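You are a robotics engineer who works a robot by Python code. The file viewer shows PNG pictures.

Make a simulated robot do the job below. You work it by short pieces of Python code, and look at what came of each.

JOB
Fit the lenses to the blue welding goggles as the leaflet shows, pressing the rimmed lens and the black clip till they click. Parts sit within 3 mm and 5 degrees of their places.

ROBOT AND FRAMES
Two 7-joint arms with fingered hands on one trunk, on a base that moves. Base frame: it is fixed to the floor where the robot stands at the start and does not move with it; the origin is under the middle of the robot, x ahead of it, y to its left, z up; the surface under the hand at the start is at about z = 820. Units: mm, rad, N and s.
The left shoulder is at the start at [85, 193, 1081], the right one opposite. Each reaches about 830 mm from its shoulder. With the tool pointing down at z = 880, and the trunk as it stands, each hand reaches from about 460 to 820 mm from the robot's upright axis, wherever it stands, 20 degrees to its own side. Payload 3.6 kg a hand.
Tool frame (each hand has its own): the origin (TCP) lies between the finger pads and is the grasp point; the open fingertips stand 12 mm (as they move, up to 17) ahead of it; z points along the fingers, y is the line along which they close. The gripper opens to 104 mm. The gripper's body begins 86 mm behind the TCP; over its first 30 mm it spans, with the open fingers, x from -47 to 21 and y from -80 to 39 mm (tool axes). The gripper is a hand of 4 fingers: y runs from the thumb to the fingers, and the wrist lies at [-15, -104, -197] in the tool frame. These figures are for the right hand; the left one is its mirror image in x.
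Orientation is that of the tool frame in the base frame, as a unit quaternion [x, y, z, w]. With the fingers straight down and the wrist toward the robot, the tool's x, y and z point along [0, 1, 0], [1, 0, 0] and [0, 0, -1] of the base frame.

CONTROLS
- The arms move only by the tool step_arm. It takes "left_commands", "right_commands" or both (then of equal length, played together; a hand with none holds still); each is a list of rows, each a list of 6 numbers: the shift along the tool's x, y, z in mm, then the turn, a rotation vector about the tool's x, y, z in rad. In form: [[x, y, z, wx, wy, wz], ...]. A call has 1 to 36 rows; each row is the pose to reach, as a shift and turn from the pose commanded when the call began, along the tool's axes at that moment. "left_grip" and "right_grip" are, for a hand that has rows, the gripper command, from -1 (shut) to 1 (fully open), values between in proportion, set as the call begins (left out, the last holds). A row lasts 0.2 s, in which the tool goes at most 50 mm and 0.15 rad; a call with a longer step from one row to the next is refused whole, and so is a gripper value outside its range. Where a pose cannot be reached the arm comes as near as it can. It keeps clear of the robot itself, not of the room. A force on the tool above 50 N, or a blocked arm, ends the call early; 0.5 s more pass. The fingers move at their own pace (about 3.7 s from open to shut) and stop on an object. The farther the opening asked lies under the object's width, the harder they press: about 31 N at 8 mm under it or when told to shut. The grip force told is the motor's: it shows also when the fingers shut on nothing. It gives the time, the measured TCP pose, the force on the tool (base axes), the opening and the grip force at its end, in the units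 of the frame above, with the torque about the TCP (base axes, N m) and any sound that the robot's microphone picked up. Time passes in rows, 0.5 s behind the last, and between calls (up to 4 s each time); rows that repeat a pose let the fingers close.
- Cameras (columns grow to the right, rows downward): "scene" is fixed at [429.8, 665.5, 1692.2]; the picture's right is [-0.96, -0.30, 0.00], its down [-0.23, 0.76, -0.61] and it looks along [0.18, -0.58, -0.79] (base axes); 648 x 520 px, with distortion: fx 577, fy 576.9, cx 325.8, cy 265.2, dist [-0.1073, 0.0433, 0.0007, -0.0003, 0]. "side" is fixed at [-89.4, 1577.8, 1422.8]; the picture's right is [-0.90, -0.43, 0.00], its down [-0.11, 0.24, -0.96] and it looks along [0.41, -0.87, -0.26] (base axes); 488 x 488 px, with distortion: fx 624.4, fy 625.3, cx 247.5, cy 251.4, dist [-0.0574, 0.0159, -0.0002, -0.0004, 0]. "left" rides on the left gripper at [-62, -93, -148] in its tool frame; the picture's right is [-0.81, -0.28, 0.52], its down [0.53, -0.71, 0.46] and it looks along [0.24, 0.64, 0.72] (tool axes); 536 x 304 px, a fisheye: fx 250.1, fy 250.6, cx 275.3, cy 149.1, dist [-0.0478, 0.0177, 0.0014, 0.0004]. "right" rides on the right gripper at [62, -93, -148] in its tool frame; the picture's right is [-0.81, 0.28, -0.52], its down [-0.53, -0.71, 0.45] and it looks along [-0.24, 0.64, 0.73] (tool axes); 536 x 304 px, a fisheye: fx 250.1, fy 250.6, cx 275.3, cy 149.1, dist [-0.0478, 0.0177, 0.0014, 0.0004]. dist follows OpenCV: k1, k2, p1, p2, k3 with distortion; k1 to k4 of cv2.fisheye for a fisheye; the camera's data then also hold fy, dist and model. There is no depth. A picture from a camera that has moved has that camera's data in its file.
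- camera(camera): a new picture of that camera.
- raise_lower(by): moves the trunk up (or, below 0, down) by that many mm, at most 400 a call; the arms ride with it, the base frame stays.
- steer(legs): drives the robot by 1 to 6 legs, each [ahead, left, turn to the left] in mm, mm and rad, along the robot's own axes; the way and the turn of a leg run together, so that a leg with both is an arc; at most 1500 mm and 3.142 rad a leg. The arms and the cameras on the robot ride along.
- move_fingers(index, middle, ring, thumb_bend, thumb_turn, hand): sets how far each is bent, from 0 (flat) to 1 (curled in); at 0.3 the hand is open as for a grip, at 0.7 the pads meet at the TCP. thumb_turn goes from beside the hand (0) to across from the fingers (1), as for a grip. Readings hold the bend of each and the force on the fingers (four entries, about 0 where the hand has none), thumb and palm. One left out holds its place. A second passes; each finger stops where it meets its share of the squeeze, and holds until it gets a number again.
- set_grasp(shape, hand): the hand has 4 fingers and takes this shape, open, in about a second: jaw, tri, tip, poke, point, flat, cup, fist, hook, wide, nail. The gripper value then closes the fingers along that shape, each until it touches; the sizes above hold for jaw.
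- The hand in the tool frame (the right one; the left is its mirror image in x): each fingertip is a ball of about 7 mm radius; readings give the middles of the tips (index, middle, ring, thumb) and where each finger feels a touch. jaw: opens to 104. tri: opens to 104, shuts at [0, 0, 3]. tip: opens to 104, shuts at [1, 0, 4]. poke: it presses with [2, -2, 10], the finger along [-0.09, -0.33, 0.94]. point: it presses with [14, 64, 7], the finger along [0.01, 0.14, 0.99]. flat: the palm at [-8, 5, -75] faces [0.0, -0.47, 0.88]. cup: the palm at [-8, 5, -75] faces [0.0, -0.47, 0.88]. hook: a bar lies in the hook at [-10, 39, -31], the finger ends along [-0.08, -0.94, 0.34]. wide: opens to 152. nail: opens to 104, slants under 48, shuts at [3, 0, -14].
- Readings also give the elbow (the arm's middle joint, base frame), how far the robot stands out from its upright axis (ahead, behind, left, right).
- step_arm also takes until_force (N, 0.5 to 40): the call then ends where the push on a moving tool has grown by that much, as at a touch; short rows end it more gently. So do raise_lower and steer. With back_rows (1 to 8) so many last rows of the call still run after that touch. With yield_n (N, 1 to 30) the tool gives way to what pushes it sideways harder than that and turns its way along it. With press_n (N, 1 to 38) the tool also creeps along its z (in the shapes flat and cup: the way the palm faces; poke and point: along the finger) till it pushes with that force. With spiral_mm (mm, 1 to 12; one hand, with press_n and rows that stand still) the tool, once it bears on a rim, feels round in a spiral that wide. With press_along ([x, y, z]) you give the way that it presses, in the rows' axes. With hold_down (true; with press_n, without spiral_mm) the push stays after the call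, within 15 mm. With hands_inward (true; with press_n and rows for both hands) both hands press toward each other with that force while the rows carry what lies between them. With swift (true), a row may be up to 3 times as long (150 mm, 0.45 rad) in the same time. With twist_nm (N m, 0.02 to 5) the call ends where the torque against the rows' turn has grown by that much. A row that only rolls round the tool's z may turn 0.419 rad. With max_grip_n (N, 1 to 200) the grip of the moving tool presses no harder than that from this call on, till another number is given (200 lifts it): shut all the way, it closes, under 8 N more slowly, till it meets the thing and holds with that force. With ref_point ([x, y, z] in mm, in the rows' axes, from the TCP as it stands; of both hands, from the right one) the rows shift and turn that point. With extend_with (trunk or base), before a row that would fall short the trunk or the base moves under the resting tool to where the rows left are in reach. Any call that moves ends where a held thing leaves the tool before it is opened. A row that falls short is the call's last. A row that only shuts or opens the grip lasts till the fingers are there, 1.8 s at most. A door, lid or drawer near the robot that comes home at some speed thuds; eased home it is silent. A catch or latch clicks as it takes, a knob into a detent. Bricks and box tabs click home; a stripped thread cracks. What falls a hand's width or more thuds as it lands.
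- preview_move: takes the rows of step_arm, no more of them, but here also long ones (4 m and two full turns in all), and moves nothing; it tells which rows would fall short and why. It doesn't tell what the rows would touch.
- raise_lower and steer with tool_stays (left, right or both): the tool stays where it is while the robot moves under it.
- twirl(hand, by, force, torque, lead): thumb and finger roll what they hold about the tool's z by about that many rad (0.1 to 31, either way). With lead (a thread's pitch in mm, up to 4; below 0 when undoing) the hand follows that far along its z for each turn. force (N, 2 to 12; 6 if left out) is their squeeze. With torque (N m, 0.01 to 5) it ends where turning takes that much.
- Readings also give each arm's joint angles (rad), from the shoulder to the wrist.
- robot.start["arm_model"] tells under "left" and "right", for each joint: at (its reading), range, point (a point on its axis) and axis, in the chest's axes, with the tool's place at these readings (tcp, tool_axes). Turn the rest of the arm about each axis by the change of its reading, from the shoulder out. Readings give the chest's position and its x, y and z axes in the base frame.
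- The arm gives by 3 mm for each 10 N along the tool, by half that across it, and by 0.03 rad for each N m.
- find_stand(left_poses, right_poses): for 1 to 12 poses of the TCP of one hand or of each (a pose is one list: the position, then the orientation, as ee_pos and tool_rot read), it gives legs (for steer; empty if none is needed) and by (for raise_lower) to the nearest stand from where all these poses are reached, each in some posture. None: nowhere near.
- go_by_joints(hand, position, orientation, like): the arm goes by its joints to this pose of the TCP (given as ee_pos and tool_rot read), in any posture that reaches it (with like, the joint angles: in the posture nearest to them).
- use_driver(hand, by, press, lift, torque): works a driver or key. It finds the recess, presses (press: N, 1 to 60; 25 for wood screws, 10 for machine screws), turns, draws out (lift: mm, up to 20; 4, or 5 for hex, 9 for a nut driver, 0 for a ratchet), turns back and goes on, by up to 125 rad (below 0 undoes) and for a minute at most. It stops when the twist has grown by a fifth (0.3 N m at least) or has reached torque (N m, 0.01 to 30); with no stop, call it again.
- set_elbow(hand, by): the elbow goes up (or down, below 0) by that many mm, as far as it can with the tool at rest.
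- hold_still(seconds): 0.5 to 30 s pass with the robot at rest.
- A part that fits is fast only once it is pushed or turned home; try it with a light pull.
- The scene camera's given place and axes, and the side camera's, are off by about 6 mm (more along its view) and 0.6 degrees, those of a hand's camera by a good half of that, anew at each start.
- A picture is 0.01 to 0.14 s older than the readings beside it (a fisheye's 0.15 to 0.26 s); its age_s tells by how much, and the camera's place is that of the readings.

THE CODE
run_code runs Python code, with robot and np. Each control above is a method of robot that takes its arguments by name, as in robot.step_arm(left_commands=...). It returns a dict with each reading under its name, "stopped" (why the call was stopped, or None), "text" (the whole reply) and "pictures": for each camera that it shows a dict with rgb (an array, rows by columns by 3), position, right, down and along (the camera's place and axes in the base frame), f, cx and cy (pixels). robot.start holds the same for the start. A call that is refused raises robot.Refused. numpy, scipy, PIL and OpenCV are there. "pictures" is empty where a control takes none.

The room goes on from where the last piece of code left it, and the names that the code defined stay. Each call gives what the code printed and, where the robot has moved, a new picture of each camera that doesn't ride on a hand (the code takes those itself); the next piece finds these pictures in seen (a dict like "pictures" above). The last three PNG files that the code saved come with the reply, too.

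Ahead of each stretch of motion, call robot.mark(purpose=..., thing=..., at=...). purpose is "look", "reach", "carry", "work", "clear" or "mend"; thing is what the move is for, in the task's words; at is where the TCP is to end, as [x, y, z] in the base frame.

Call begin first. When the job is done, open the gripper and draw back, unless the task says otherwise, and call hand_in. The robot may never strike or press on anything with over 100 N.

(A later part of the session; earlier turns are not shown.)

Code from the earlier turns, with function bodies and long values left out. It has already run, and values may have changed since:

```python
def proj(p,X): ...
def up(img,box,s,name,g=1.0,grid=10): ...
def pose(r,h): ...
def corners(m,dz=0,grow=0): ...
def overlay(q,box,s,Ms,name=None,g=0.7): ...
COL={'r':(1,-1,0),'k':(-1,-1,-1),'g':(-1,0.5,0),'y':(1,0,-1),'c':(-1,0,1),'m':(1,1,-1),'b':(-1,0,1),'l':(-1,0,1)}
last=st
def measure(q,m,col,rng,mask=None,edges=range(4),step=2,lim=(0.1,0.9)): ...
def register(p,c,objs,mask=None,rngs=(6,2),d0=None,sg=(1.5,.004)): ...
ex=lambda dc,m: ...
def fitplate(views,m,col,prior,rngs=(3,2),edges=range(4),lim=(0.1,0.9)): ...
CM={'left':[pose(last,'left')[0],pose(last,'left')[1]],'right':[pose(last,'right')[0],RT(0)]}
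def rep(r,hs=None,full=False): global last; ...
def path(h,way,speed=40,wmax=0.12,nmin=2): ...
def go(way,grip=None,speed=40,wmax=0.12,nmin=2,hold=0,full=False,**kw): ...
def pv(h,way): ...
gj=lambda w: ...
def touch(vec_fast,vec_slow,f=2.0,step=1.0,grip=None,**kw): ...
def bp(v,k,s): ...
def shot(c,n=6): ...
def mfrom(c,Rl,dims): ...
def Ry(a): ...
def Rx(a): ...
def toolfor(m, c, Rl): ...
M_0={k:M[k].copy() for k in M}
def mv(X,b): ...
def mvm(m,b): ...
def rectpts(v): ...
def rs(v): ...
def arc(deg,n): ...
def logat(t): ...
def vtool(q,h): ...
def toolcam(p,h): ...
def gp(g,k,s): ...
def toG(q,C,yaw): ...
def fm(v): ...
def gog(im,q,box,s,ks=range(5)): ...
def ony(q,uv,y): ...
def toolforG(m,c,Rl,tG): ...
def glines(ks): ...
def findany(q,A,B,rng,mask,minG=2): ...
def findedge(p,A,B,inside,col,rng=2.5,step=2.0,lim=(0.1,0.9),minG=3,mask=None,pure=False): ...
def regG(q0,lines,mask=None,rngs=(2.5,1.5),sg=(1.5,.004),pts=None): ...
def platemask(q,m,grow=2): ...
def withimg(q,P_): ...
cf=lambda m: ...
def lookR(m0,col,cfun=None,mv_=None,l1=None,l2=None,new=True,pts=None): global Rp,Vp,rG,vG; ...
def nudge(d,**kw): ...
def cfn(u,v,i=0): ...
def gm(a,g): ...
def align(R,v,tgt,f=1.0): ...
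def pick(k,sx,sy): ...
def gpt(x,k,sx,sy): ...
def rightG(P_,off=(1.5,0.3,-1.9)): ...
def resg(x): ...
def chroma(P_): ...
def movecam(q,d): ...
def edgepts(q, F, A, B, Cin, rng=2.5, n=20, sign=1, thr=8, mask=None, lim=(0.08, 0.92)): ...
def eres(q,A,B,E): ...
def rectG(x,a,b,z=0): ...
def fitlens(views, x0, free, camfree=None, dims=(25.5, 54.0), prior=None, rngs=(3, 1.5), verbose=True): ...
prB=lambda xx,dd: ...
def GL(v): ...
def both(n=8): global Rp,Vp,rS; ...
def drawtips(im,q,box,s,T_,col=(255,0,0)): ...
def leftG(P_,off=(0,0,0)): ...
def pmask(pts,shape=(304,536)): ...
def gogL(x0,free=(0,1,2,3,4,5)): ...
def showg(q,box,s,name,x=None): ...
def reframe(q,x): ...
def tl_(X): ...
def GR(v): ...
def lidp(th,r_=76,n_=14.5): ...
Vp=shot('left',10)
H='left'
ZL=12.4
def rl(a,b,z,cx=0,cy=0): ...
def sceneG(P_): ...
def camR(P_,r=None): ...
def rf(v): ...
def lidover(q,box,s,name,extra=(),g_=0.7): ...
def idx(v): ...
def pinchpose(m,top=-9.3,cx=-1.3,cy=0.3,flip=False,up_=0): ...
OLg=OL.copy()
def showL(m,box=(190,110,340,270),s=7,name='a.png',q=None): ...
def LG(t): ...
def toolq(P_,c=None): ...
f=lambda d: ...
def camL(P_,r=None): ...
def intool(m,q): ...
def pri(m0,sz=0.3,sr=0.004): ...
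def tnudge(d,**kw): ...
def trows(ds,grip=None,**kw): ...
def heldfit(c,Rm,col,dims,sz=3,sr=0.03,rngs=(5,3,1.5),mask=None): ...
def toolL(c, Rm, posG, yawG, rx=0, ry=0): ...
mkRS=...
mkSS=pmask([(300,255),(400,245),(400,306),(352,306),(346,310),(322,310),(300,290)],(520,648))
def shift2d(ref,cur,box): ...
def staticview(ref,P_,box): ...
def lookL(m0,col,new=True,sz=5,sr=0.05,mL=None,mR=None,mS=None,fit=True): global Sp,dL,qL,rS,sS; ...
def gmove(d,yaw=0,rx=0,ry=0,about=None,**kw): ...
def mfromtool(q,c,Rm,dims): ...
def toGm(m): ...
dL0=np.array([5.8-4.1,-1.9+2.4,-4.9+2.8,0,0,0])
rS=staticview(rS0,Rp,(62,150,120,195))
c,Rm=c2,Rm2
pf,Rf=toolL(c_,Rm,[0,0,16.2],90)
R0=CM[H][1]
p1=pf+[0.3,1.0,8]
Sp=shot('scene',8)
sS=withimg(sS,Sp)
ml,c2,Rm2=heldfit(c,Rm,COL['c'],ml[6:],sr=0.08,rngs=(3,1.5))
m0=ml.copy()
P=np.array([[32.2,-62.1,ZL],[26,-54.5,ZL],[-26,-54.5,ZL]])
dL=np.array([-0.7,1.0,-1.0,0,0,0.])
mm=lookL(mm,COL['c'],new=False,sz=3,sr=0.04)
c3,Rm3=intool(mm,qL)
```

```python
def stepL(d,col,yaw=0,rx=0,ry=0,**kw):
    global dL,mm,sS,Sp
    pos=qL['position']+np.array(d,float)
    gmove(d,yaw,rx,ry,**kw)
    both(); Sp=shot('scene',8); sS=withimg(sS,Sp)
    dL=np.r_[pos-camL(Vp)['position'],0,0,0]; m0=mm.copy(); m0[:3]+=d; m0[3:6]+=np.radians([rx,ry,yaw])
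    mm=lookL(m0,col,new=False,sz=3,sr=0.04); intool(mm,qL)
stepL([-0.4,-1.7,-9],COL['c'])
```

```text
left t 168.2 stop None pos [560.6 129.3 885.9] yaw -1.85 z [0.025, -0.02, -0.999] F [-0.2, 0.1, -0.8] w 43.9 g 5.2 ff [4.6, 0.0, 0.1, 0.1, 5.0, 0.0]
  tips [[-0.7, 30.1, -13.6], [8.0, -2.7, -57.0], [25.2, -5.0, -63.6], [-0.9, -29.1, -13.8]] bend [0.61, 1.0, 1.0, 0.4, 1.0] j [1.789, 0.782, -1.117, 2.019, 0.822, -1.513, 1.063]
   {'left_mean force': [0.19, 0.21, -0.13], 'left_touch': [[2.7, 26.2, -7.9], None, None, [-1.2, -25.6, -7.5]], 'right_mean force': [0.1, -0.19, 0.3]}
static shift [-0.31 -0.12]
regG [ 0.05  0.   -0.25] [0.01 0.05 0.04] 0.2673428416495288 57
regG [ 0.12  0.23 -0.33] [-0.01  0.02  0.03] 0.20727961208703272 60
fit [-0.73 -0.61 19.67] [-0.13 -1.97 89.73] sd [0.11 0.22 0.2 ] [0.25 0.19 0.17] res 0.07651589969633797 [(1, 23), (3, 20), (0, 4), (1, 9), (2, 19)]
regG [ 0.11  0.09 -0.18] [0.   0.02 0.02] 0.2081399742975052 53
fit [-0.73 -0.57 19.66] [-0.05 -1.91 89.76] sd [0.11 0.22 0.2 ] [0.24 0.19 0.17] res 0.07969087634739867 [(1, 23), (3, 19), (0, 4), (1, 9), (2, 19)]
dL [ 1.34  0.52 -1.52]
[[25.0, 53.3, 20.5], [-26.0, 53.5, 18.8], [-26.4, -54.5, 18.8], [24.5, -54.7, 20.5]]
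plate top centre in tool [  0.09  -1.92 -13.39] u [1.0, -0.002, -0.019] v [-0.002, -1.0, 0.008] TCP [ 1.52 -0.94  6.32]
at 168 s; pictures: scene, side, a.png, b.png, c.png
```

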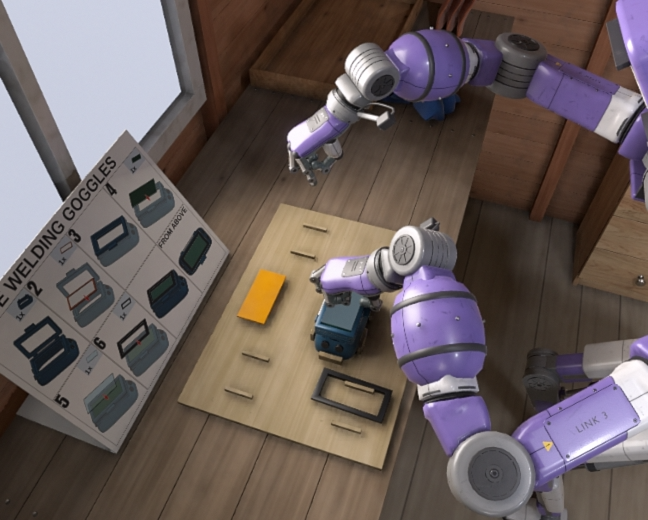

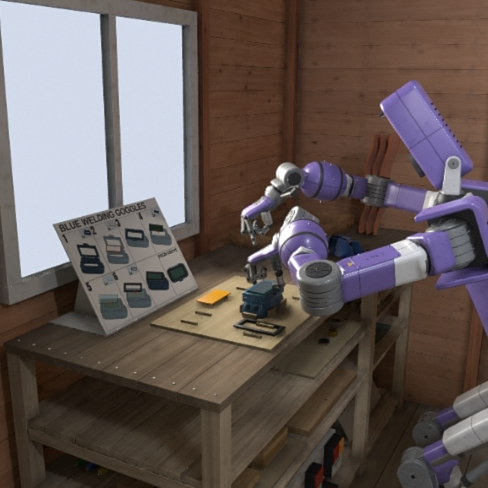

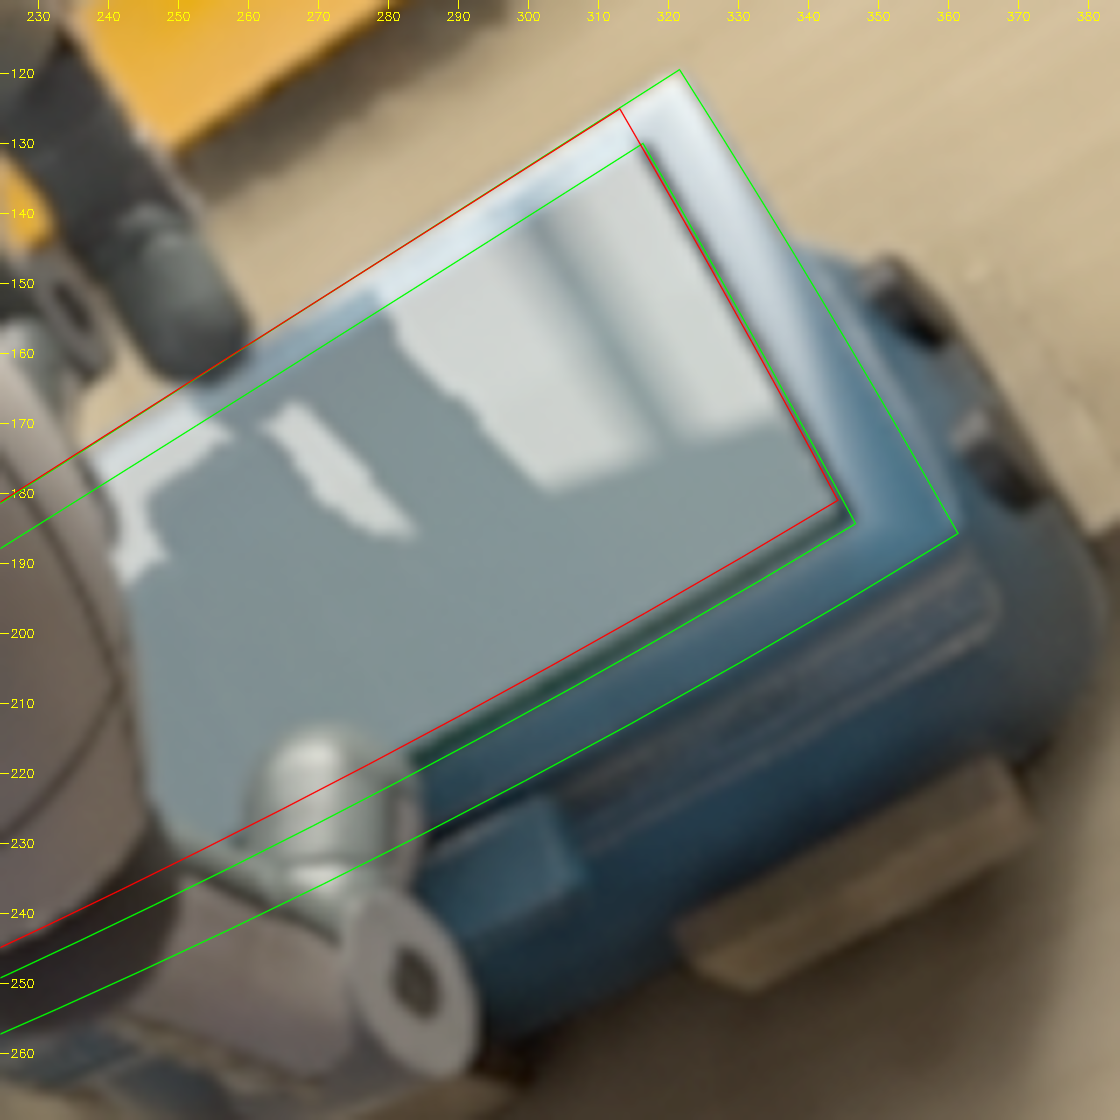

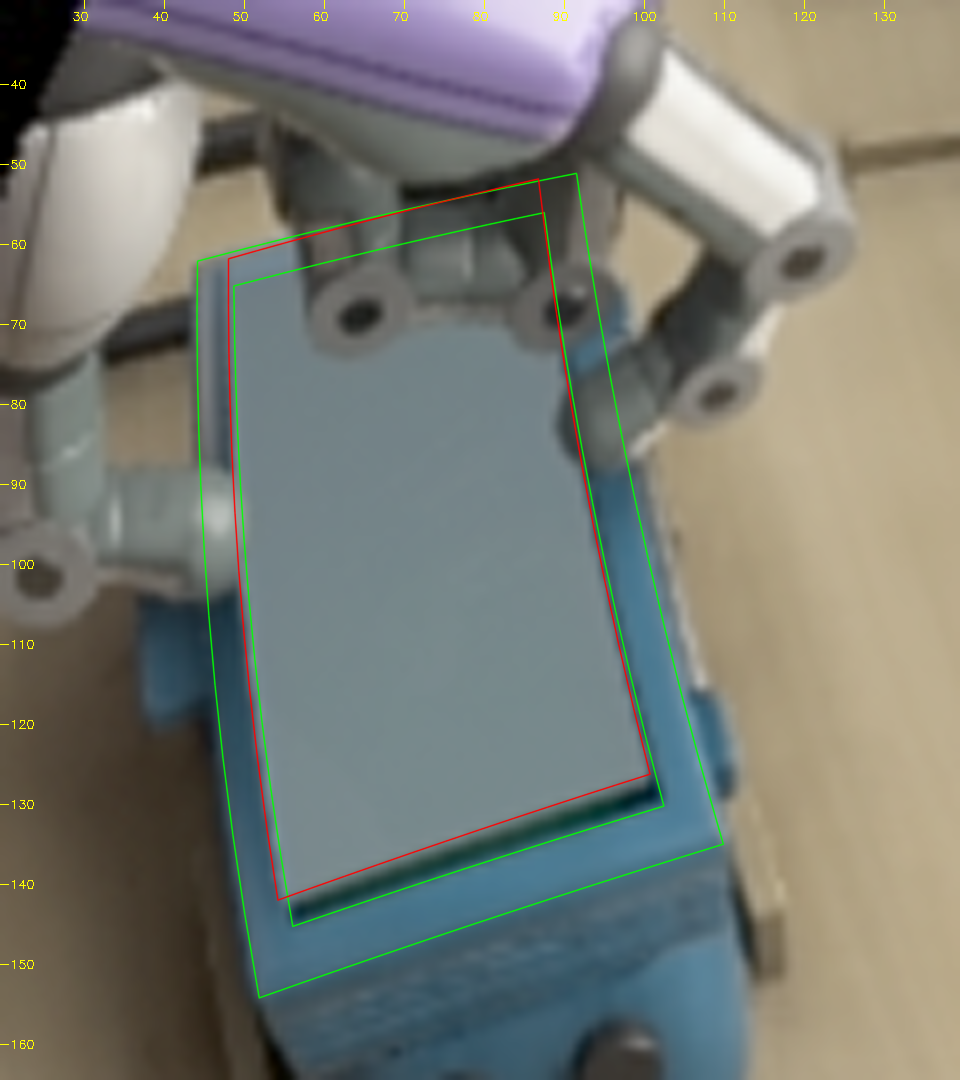

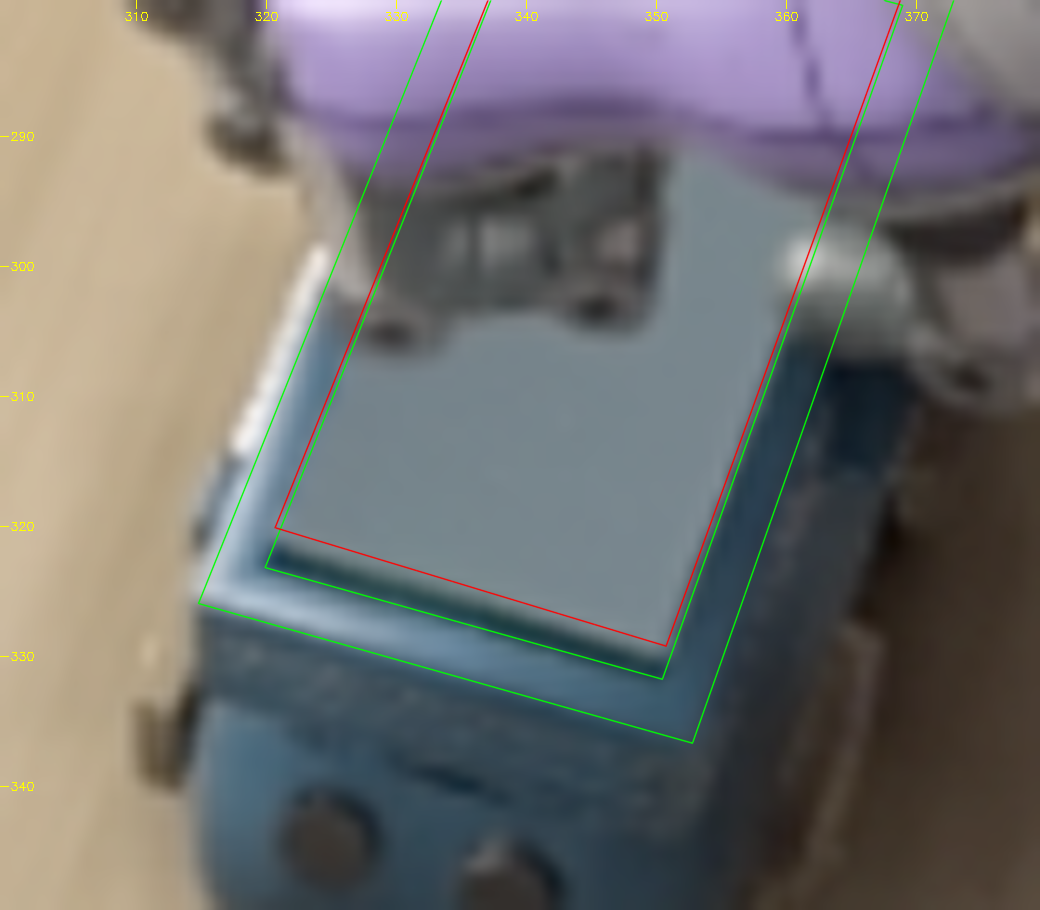

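```python
mm=mfromtool(qL,c3,Rm3,mm[6:]); print(mm[:3],np.degrees(mm[3:6]))
m2=fitplate([(rS,mkRS),(sS,mkSS)],mm,COL['c'],pri(mm,0.5,0.005),rngs=(1.5,))
ex=[(corners(mm),(255,0,0))]
lidover(qL,(225,110,385,270),7,'a.png',ex); lidover(rS,(20,30,140,165),8,'b.png',ex); lidover(sS,(300,280,380,350),13,'c.png',ex)
```

```text
[ 0.09 -0.02 17.25] [ 0.36  0.34 89.93]
fit [-0.13  1.18 17.3 ] [ 0.41  0.35 90.93] sd [0.24 0.36 0.46] [0.2  0.28 0.34] res 0.04620947222264173 [(0, 4), (1, 9), (2, 19)]
at 168 s; pictures: a.png, b.png, c.png
```

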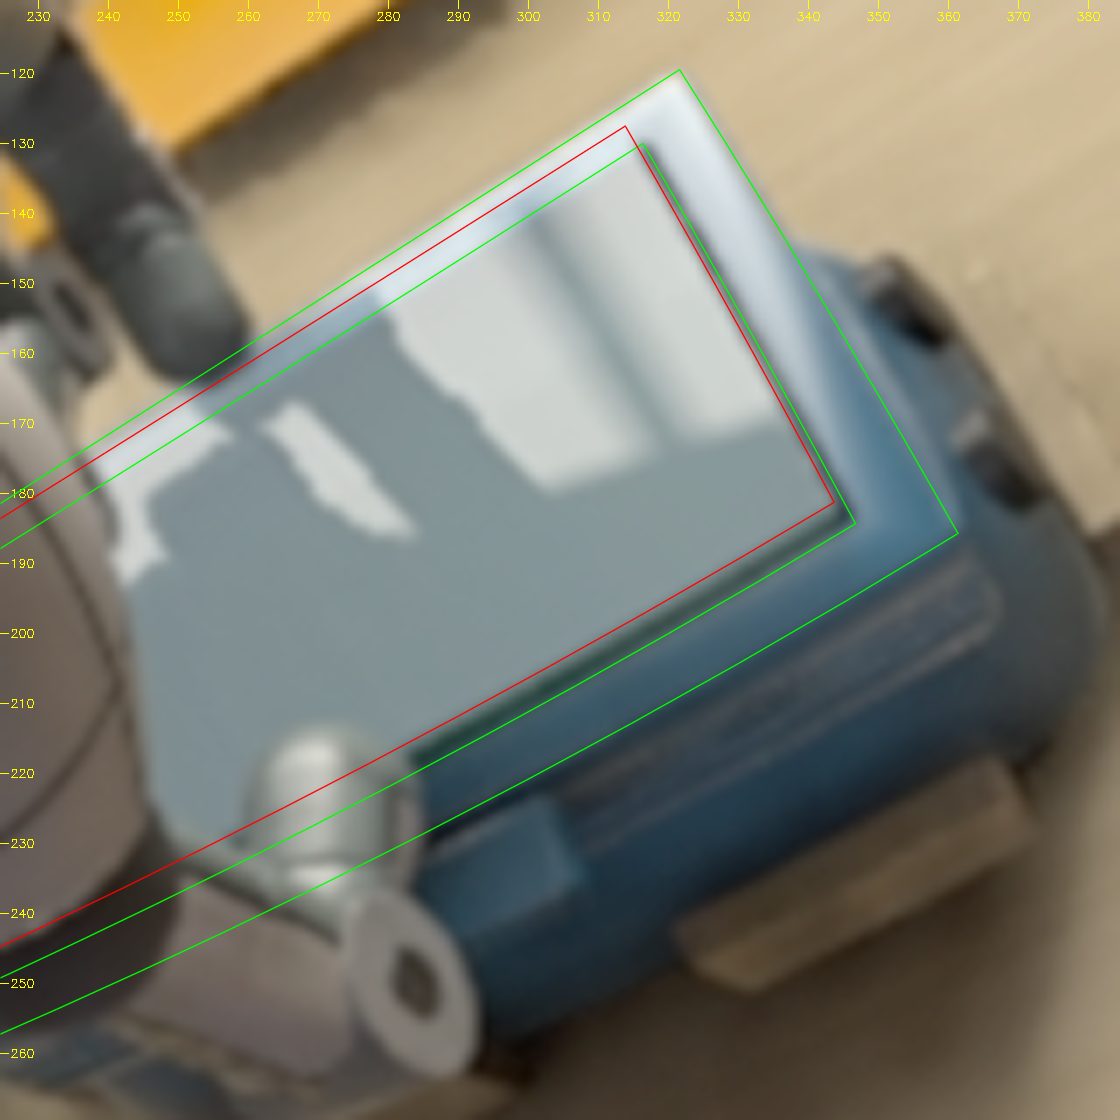

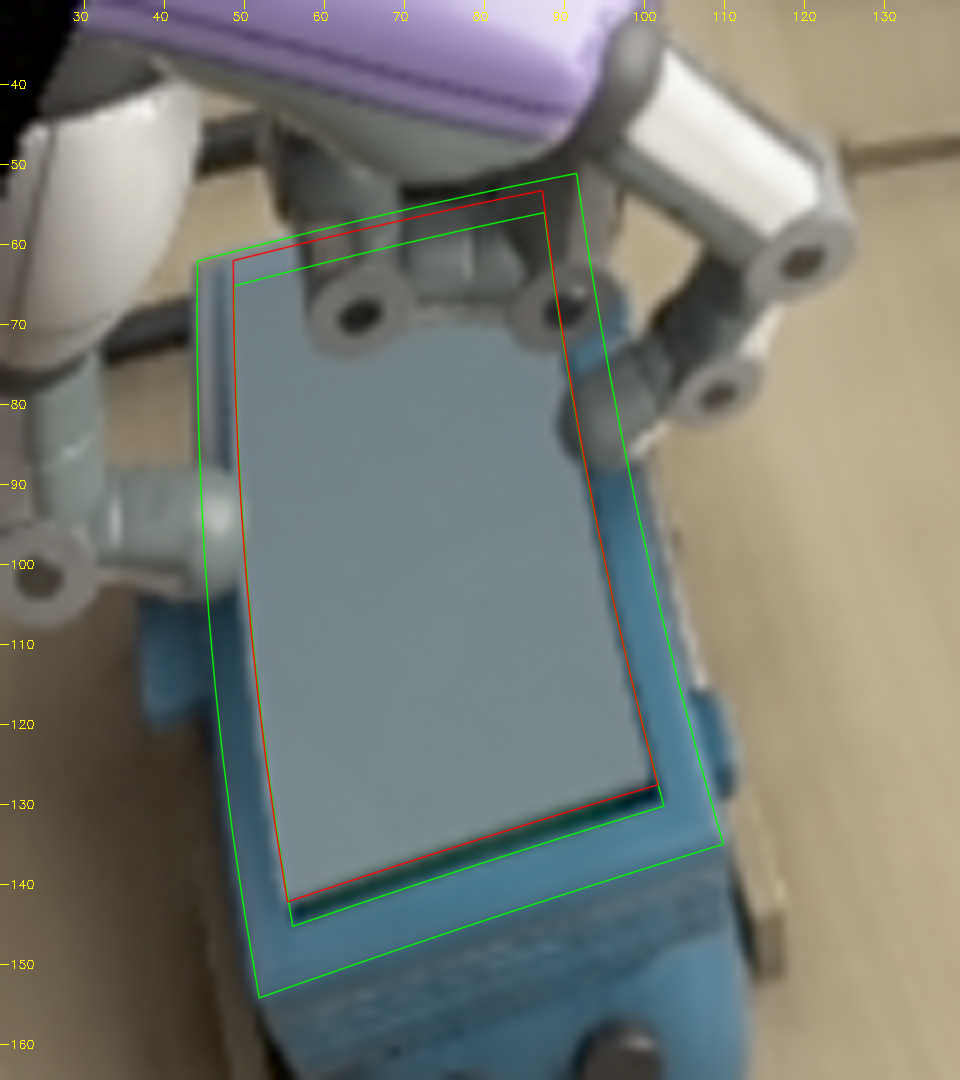

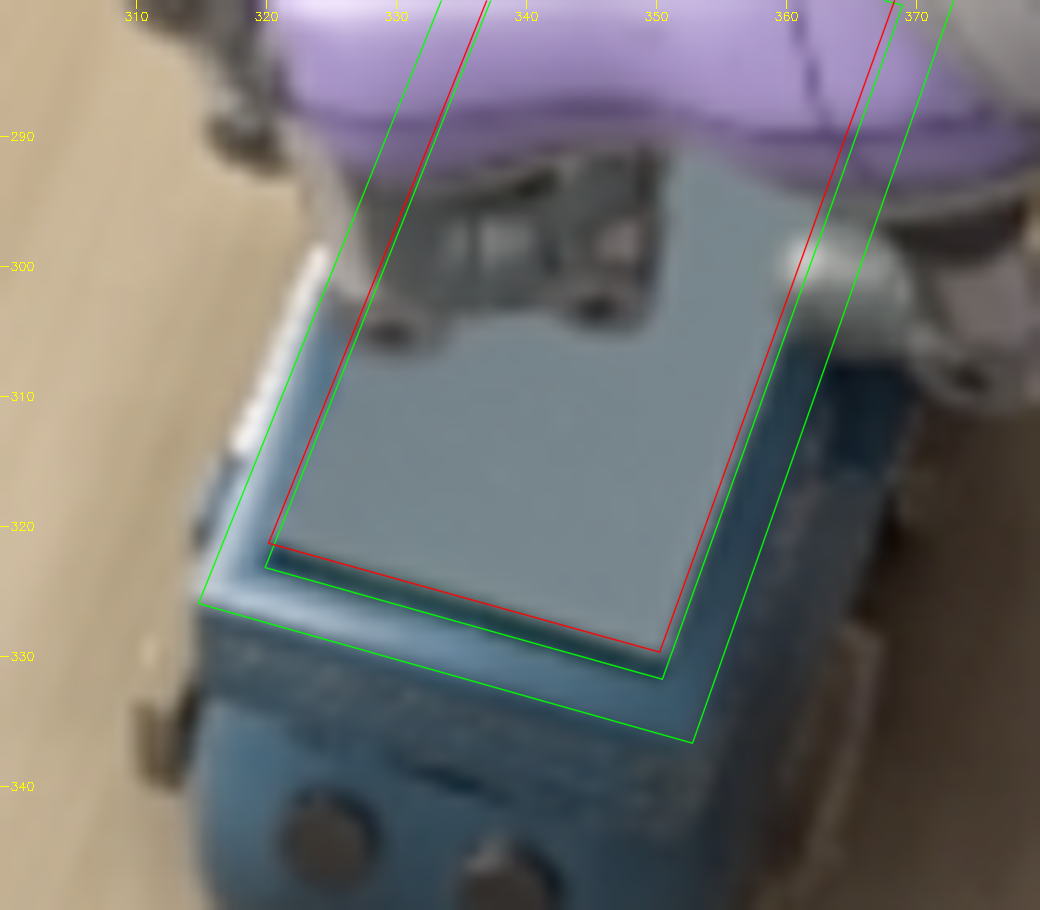

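```python
def stepK(d,yaw=0,rx=0,ry=0,**kw):
    global dL,mm,sS,Sp
    pos=qL['position']+np.array(d,float)
    gmove(d,yaw,rx,ry,**kw)
    both(); Sp=shot('scene',8); sS=withimg(sS,Sp)
    dL=np.r_[pos-camL(Vp)['position'],0,0,0]; m0=mm.copy(); m0[:3]+=d; m0[3:6]+=np.radians([rx,ry,yaw])
    lookL(m0,COL['c'],new=False,fit=False)
    mm=mfromtool(qL,c3,Rm3,mm[6:]); print('held',mm[:3],np.degrees(mm[3:6]))
    ex=[(corners(mm),(255,0,0))]
    lidover(qL,(225,110,385,270),7,'a.png',ex); lidover(rS,(20,30,140,165),8,'b.png',ex); lidover(sS,(300,280,380,350),13,'c.png',ex)
stepK([0.1,0,-2])
```

```text
left t 169.1 stop None pos [561.1 128.6 884. ] yaw -1.85 z [0.025, -0.02, -0.999] F [0.0, 0.1, -0.7] w 43.9 g 4.4 ff [4.6, 0.0, 0.0, 0.0, 5.0, 0.1]
  tips [[-0.7, 30.1, -13.6], [8.0, -2.7, -57.0], [25.2, -5.0, -63.6], [-0.9, -29.1, -13.8]] bend [0.61, 1.0, 1.0, 0.4, 1.0] j [1.784, 0.782, -1.119, 2.018, 0.817, -1.51, 1.063]
   {'left_mean force': [0.21, 0.14, -0.25], 'left_touch': [[3.5, 26.1, -8.2], None, None, [-1.6, -24.6, -8.4]], 'right_mean force': [0.02, 0.24, -0.03]}
static shift [-0.26 -0.04]
regG [ 0.26 -0.32 -0.24] [0.04 0.07 0.05] 0.1132194605817492 57
regG [ 0.25 -0.36 -0.22] [0.04 0.08 0.06] 0.10681398926474162 56
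regG [ 0.05  0.05 -0.08] [0.02 0.03 0.04] 0.09461702251362837 57
dL [ 1.23  0.9  -1.93]
[[25.8, 54.0, 15.4], [-25.2, 54.0, 15.7], [-25.4, -54.0, 15.1], [25.6, -54.0, 14.8]]
held [ 0.63 -0.57 14.93] [ 0.34  0.33 89.83]
at 169 s; pictures: scene, side, a.png, b.png, c.png
```

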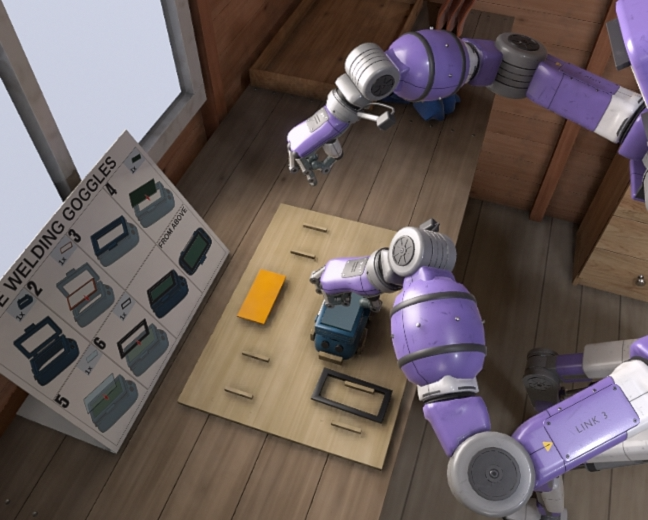

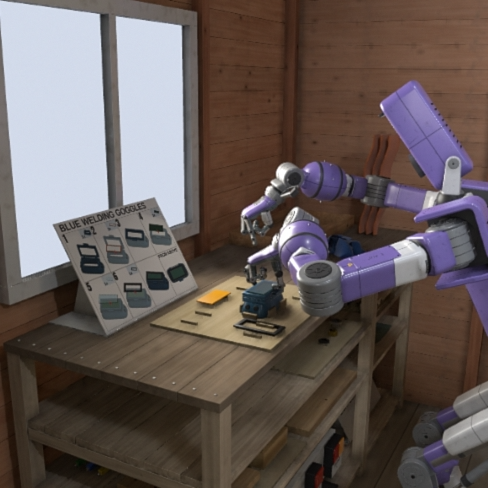

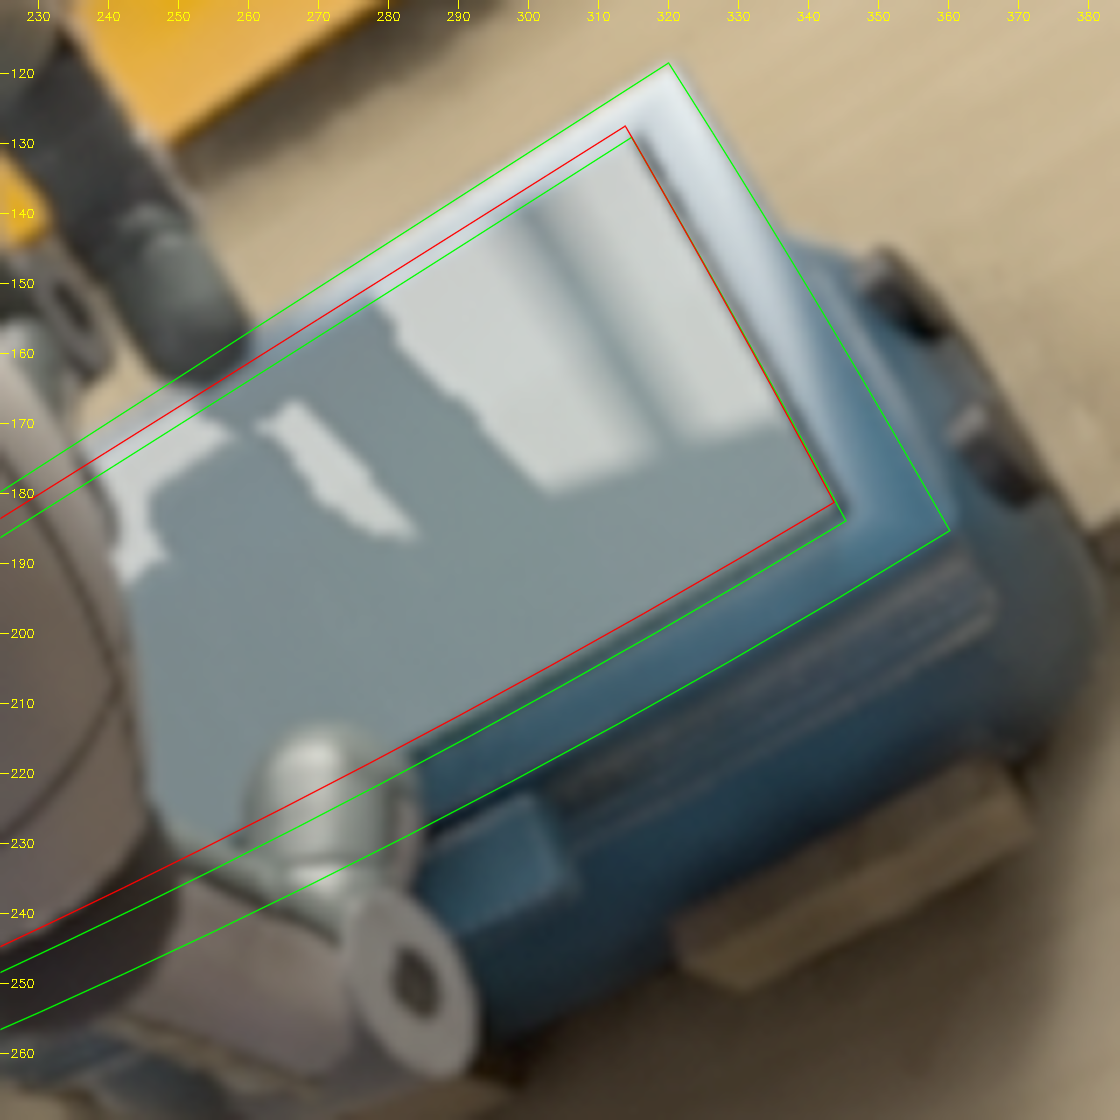

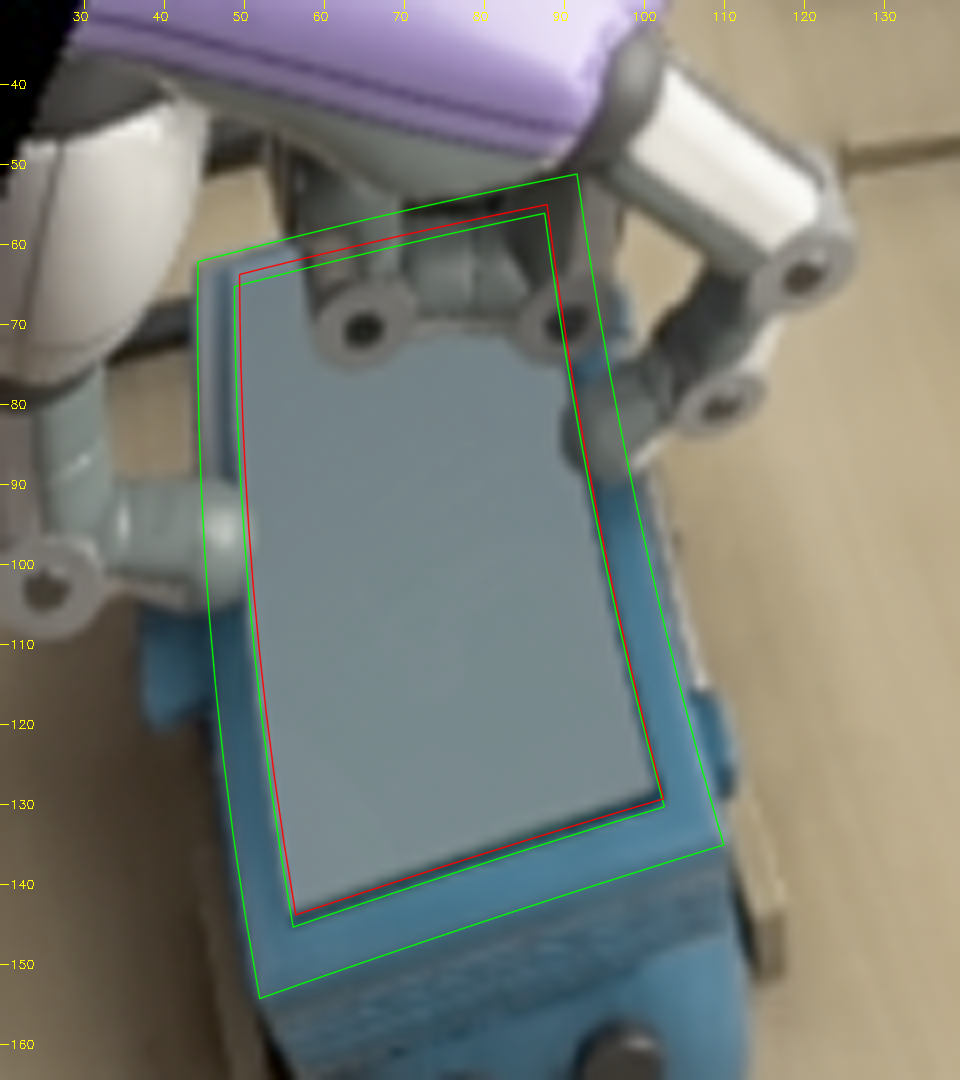

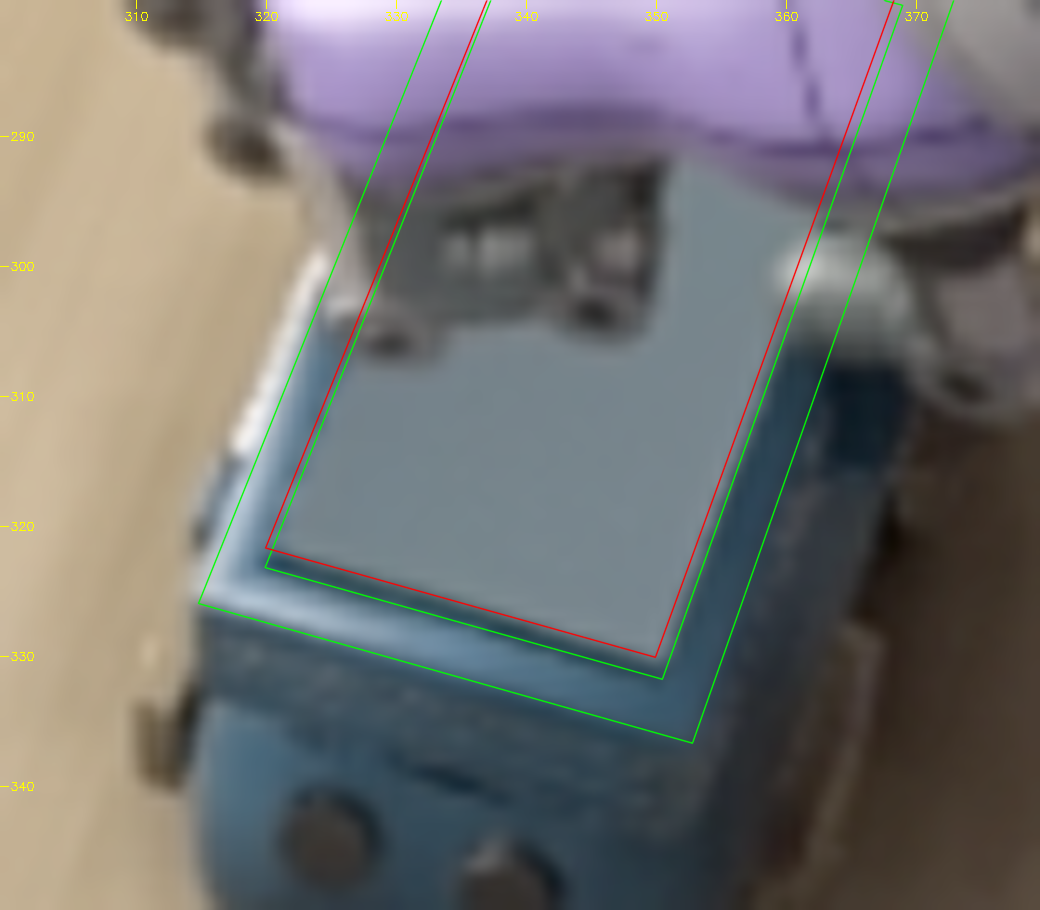

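```python
POSE_C=(pose(last,'left'),[CM[H][0].copy(),CM[H][1].copy()],qL['position'].copy())
robot.mark(purpose='clear',thing='clear lens',at=[561.,129.,885.])
r=trows([[0,0,0]]*4,grip=gj(49))
both(); Sp=shot('scene',8); sS=withimg(sS,Sp)
dL=np.r_[qL['position']-camL(Vp)['position'],0,0,0]
m0=mm.copy(); m0[:6]=[0,0,7.5,0,0,np.pi/2]
lookL(m0,COL['c'],new=False,fit=False)
```

```text
left t 170.5 stop None pos [561.8 128.8 885.6] yaw -1.85 z [0.025, -0.02, -0.999] F [0.7, -0.4, 2.3] w 49.6 g 0.0 ff [0.0, 0.0, 0.0, 0.0, 2.6, 0.0]
  tips [[-1.3, 32.4, -12.8], [8.5, -4.7, -53.9], [25.3, -5.6, -61.5], [-1.4, -33.4, -13.6]] bend [0.59, 0.97, 0.99, 0.38, 1.0] j [1.785, 0.78, -1.117, 2.016, 0.82, -1.511, 1.061]
   {'left_mean force': [0.31, -0.02, 1.1], 'left_touch': [None, None, None, [2.9, -27.2, -4.8]], 'right_mean force': [0.09, -0.01, 0.08]}
static shift [-0.29 -0.12]
regG [ 0.07 -0.04  0.33] [0.07 0.01 0.05] 0.14961955294437154 71
regG [ 0.07 -0.05  0.32] [0.07 0.01 0.06] 0.19392813522063848 69
regG [-0.07  0.04  0.06] [0.03 0.02 0.05] 0.17730390141905603 69
dL [ 0.54  0.67 -3.15]
[[25.5, 54.0, 7.5], [-25.5, 54.0, 7.5], [-25.5, -54.0, 7.5], [25.5, -54.0, 7.5]]
at 171 s; pictures: scene, side, a.png, b.png, c.png
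```

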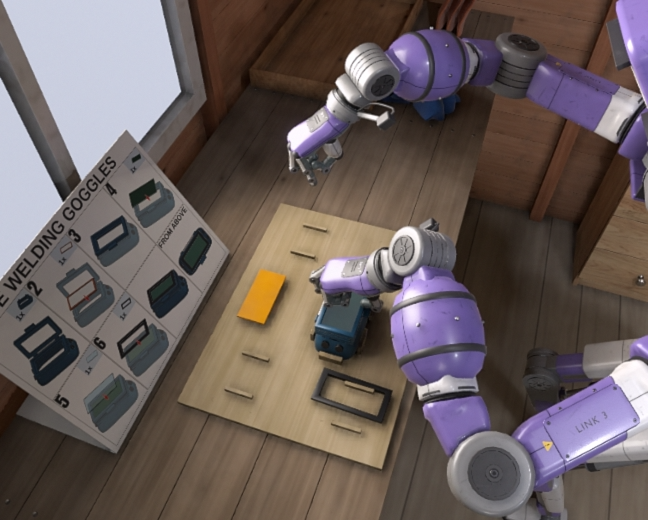

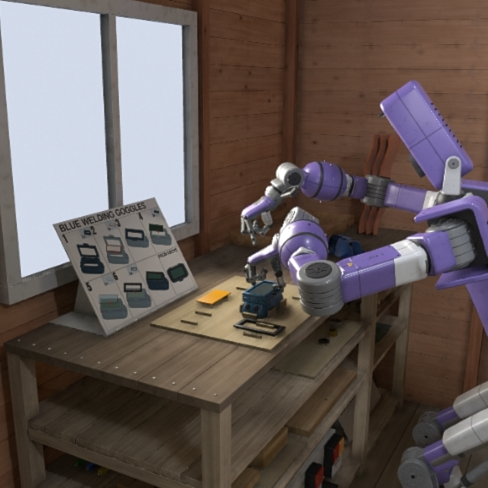

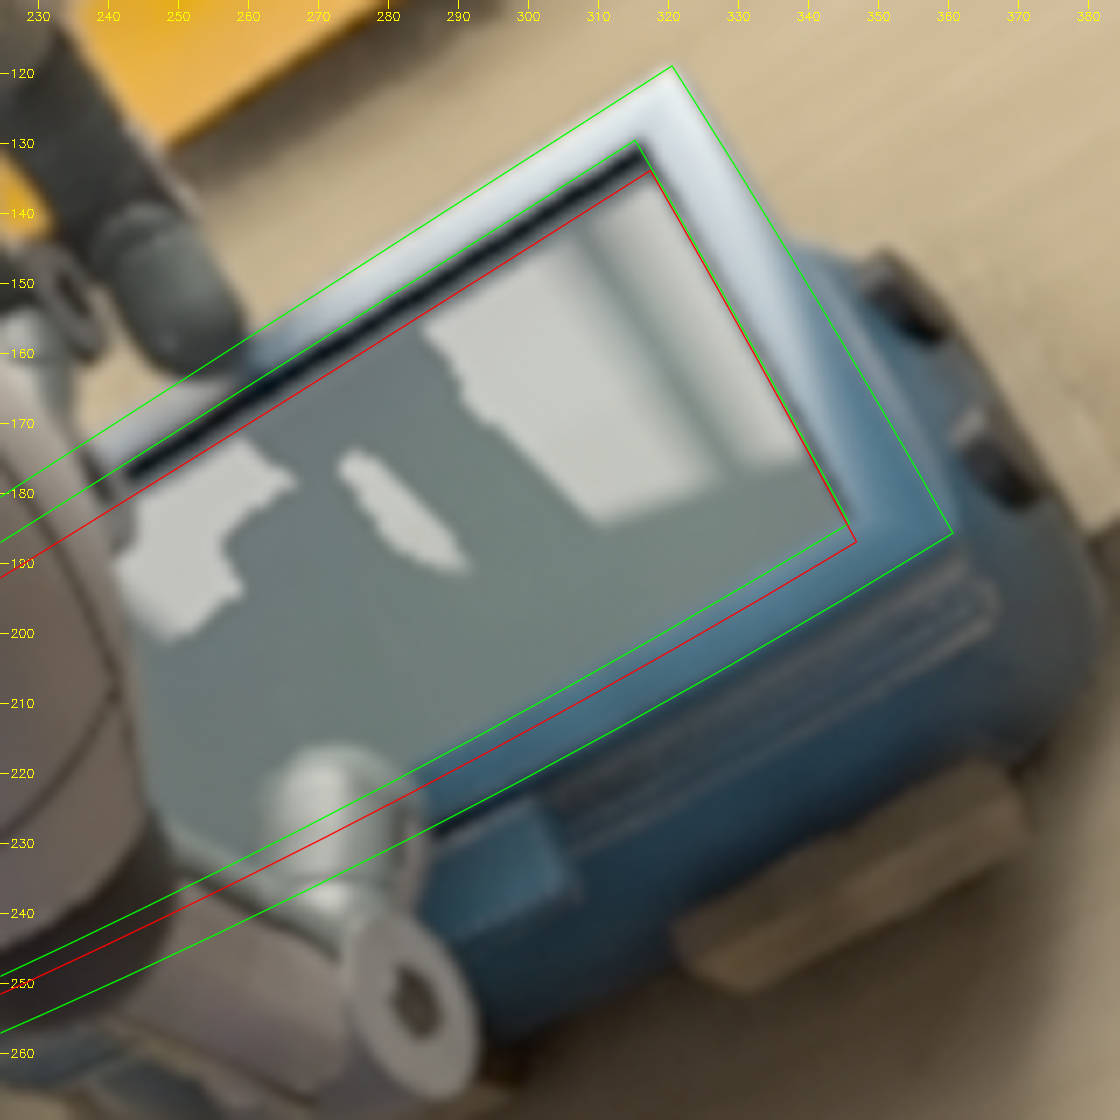

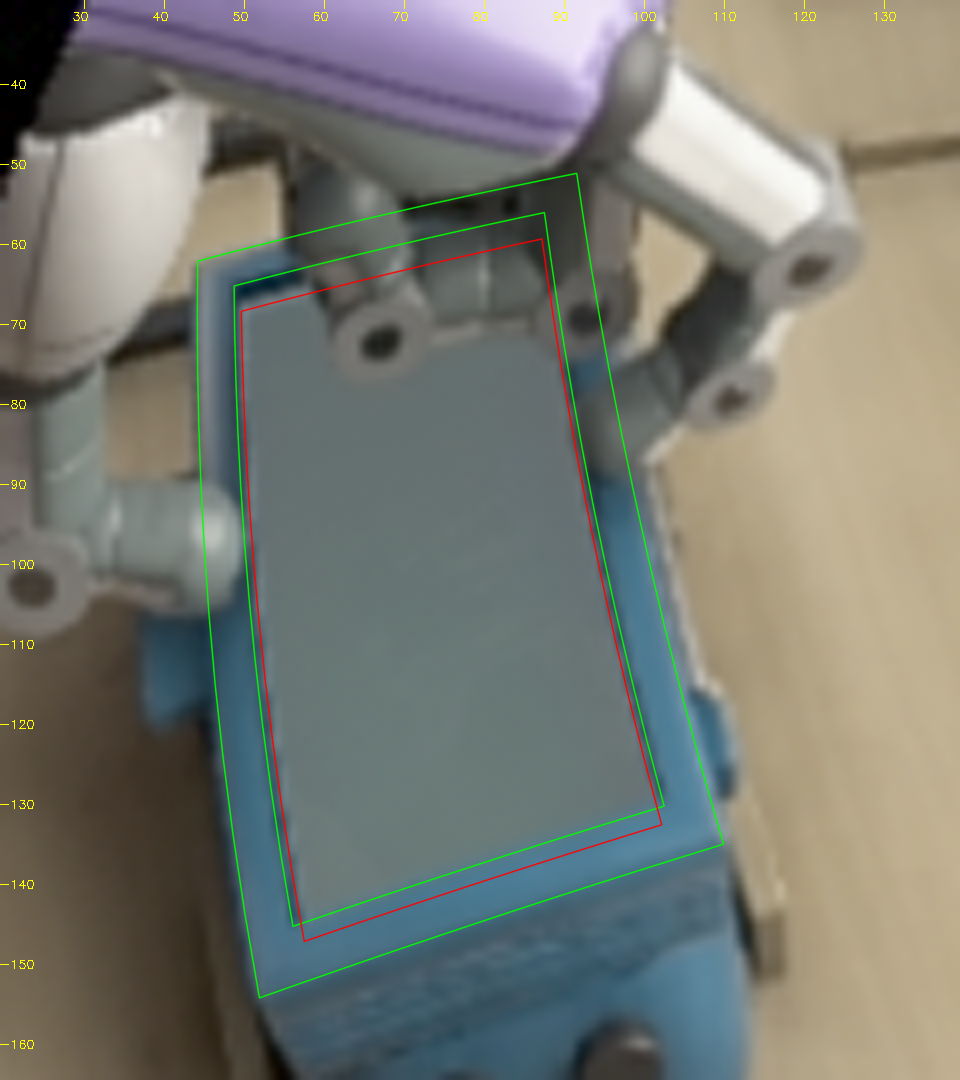

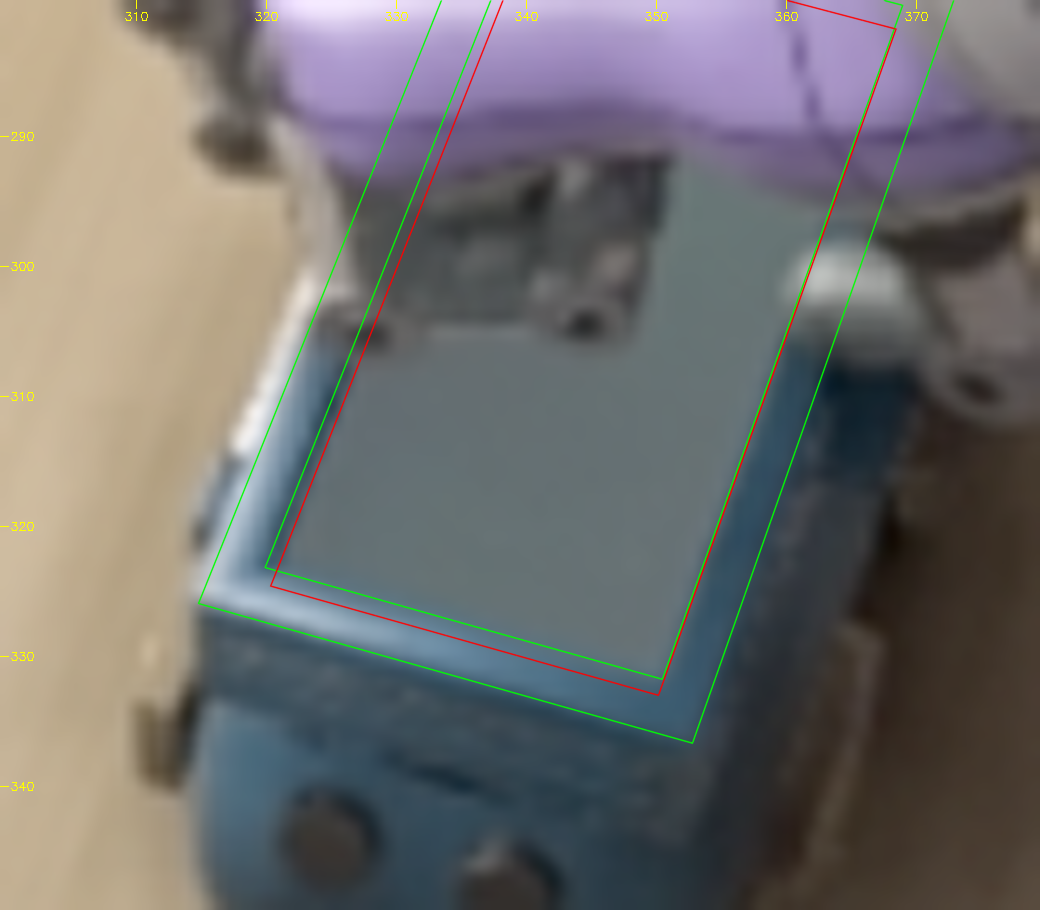

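```python
print(M_0['k'],toGm(M_0['k']),COL['k'],OLg)
Dp=shot('side',8)
```

```text
[515.58 261.2  833.29   0.    -0.    -0.07 118.89  59.96   1.81] [-50.9  130.25 -39.92   0.    -0.    -0.05 118.89  59.96   1.81] (-1, -1, -1) [564.46 128.18 875.2 ]
at 171 s; pictures: none, as the robot has not moved
```

```python
mk=toGm(M_0['k']); mk[1]+=3
mk=fitplate([(sS,np.zeros((520,648),bool))],mk,COL['k'],pri(mk,0.3,0.002),rngs=(3,1.5))
overlay(sS,(300,340,405,445),10,[mk],'a.png',g=0.6)
up(Sp['rgb'],(105,215,225,390),6,'b.png',0.8)
overlay(qL,(60,180,330,304),4,[mk],'c.png',g=0.6);
```

```text
fit [-54.53 134.63 -39.94] [ 0.03 -0.03 -2.35] sd [0.1  0.14 0.29] [0.11 0.11 0.12] res 0.07713505921648121 [(0, 13), (1, 30), (2, 13), (3, 29)]
at 171 s; pictures: a.png, b.png, c.png
```

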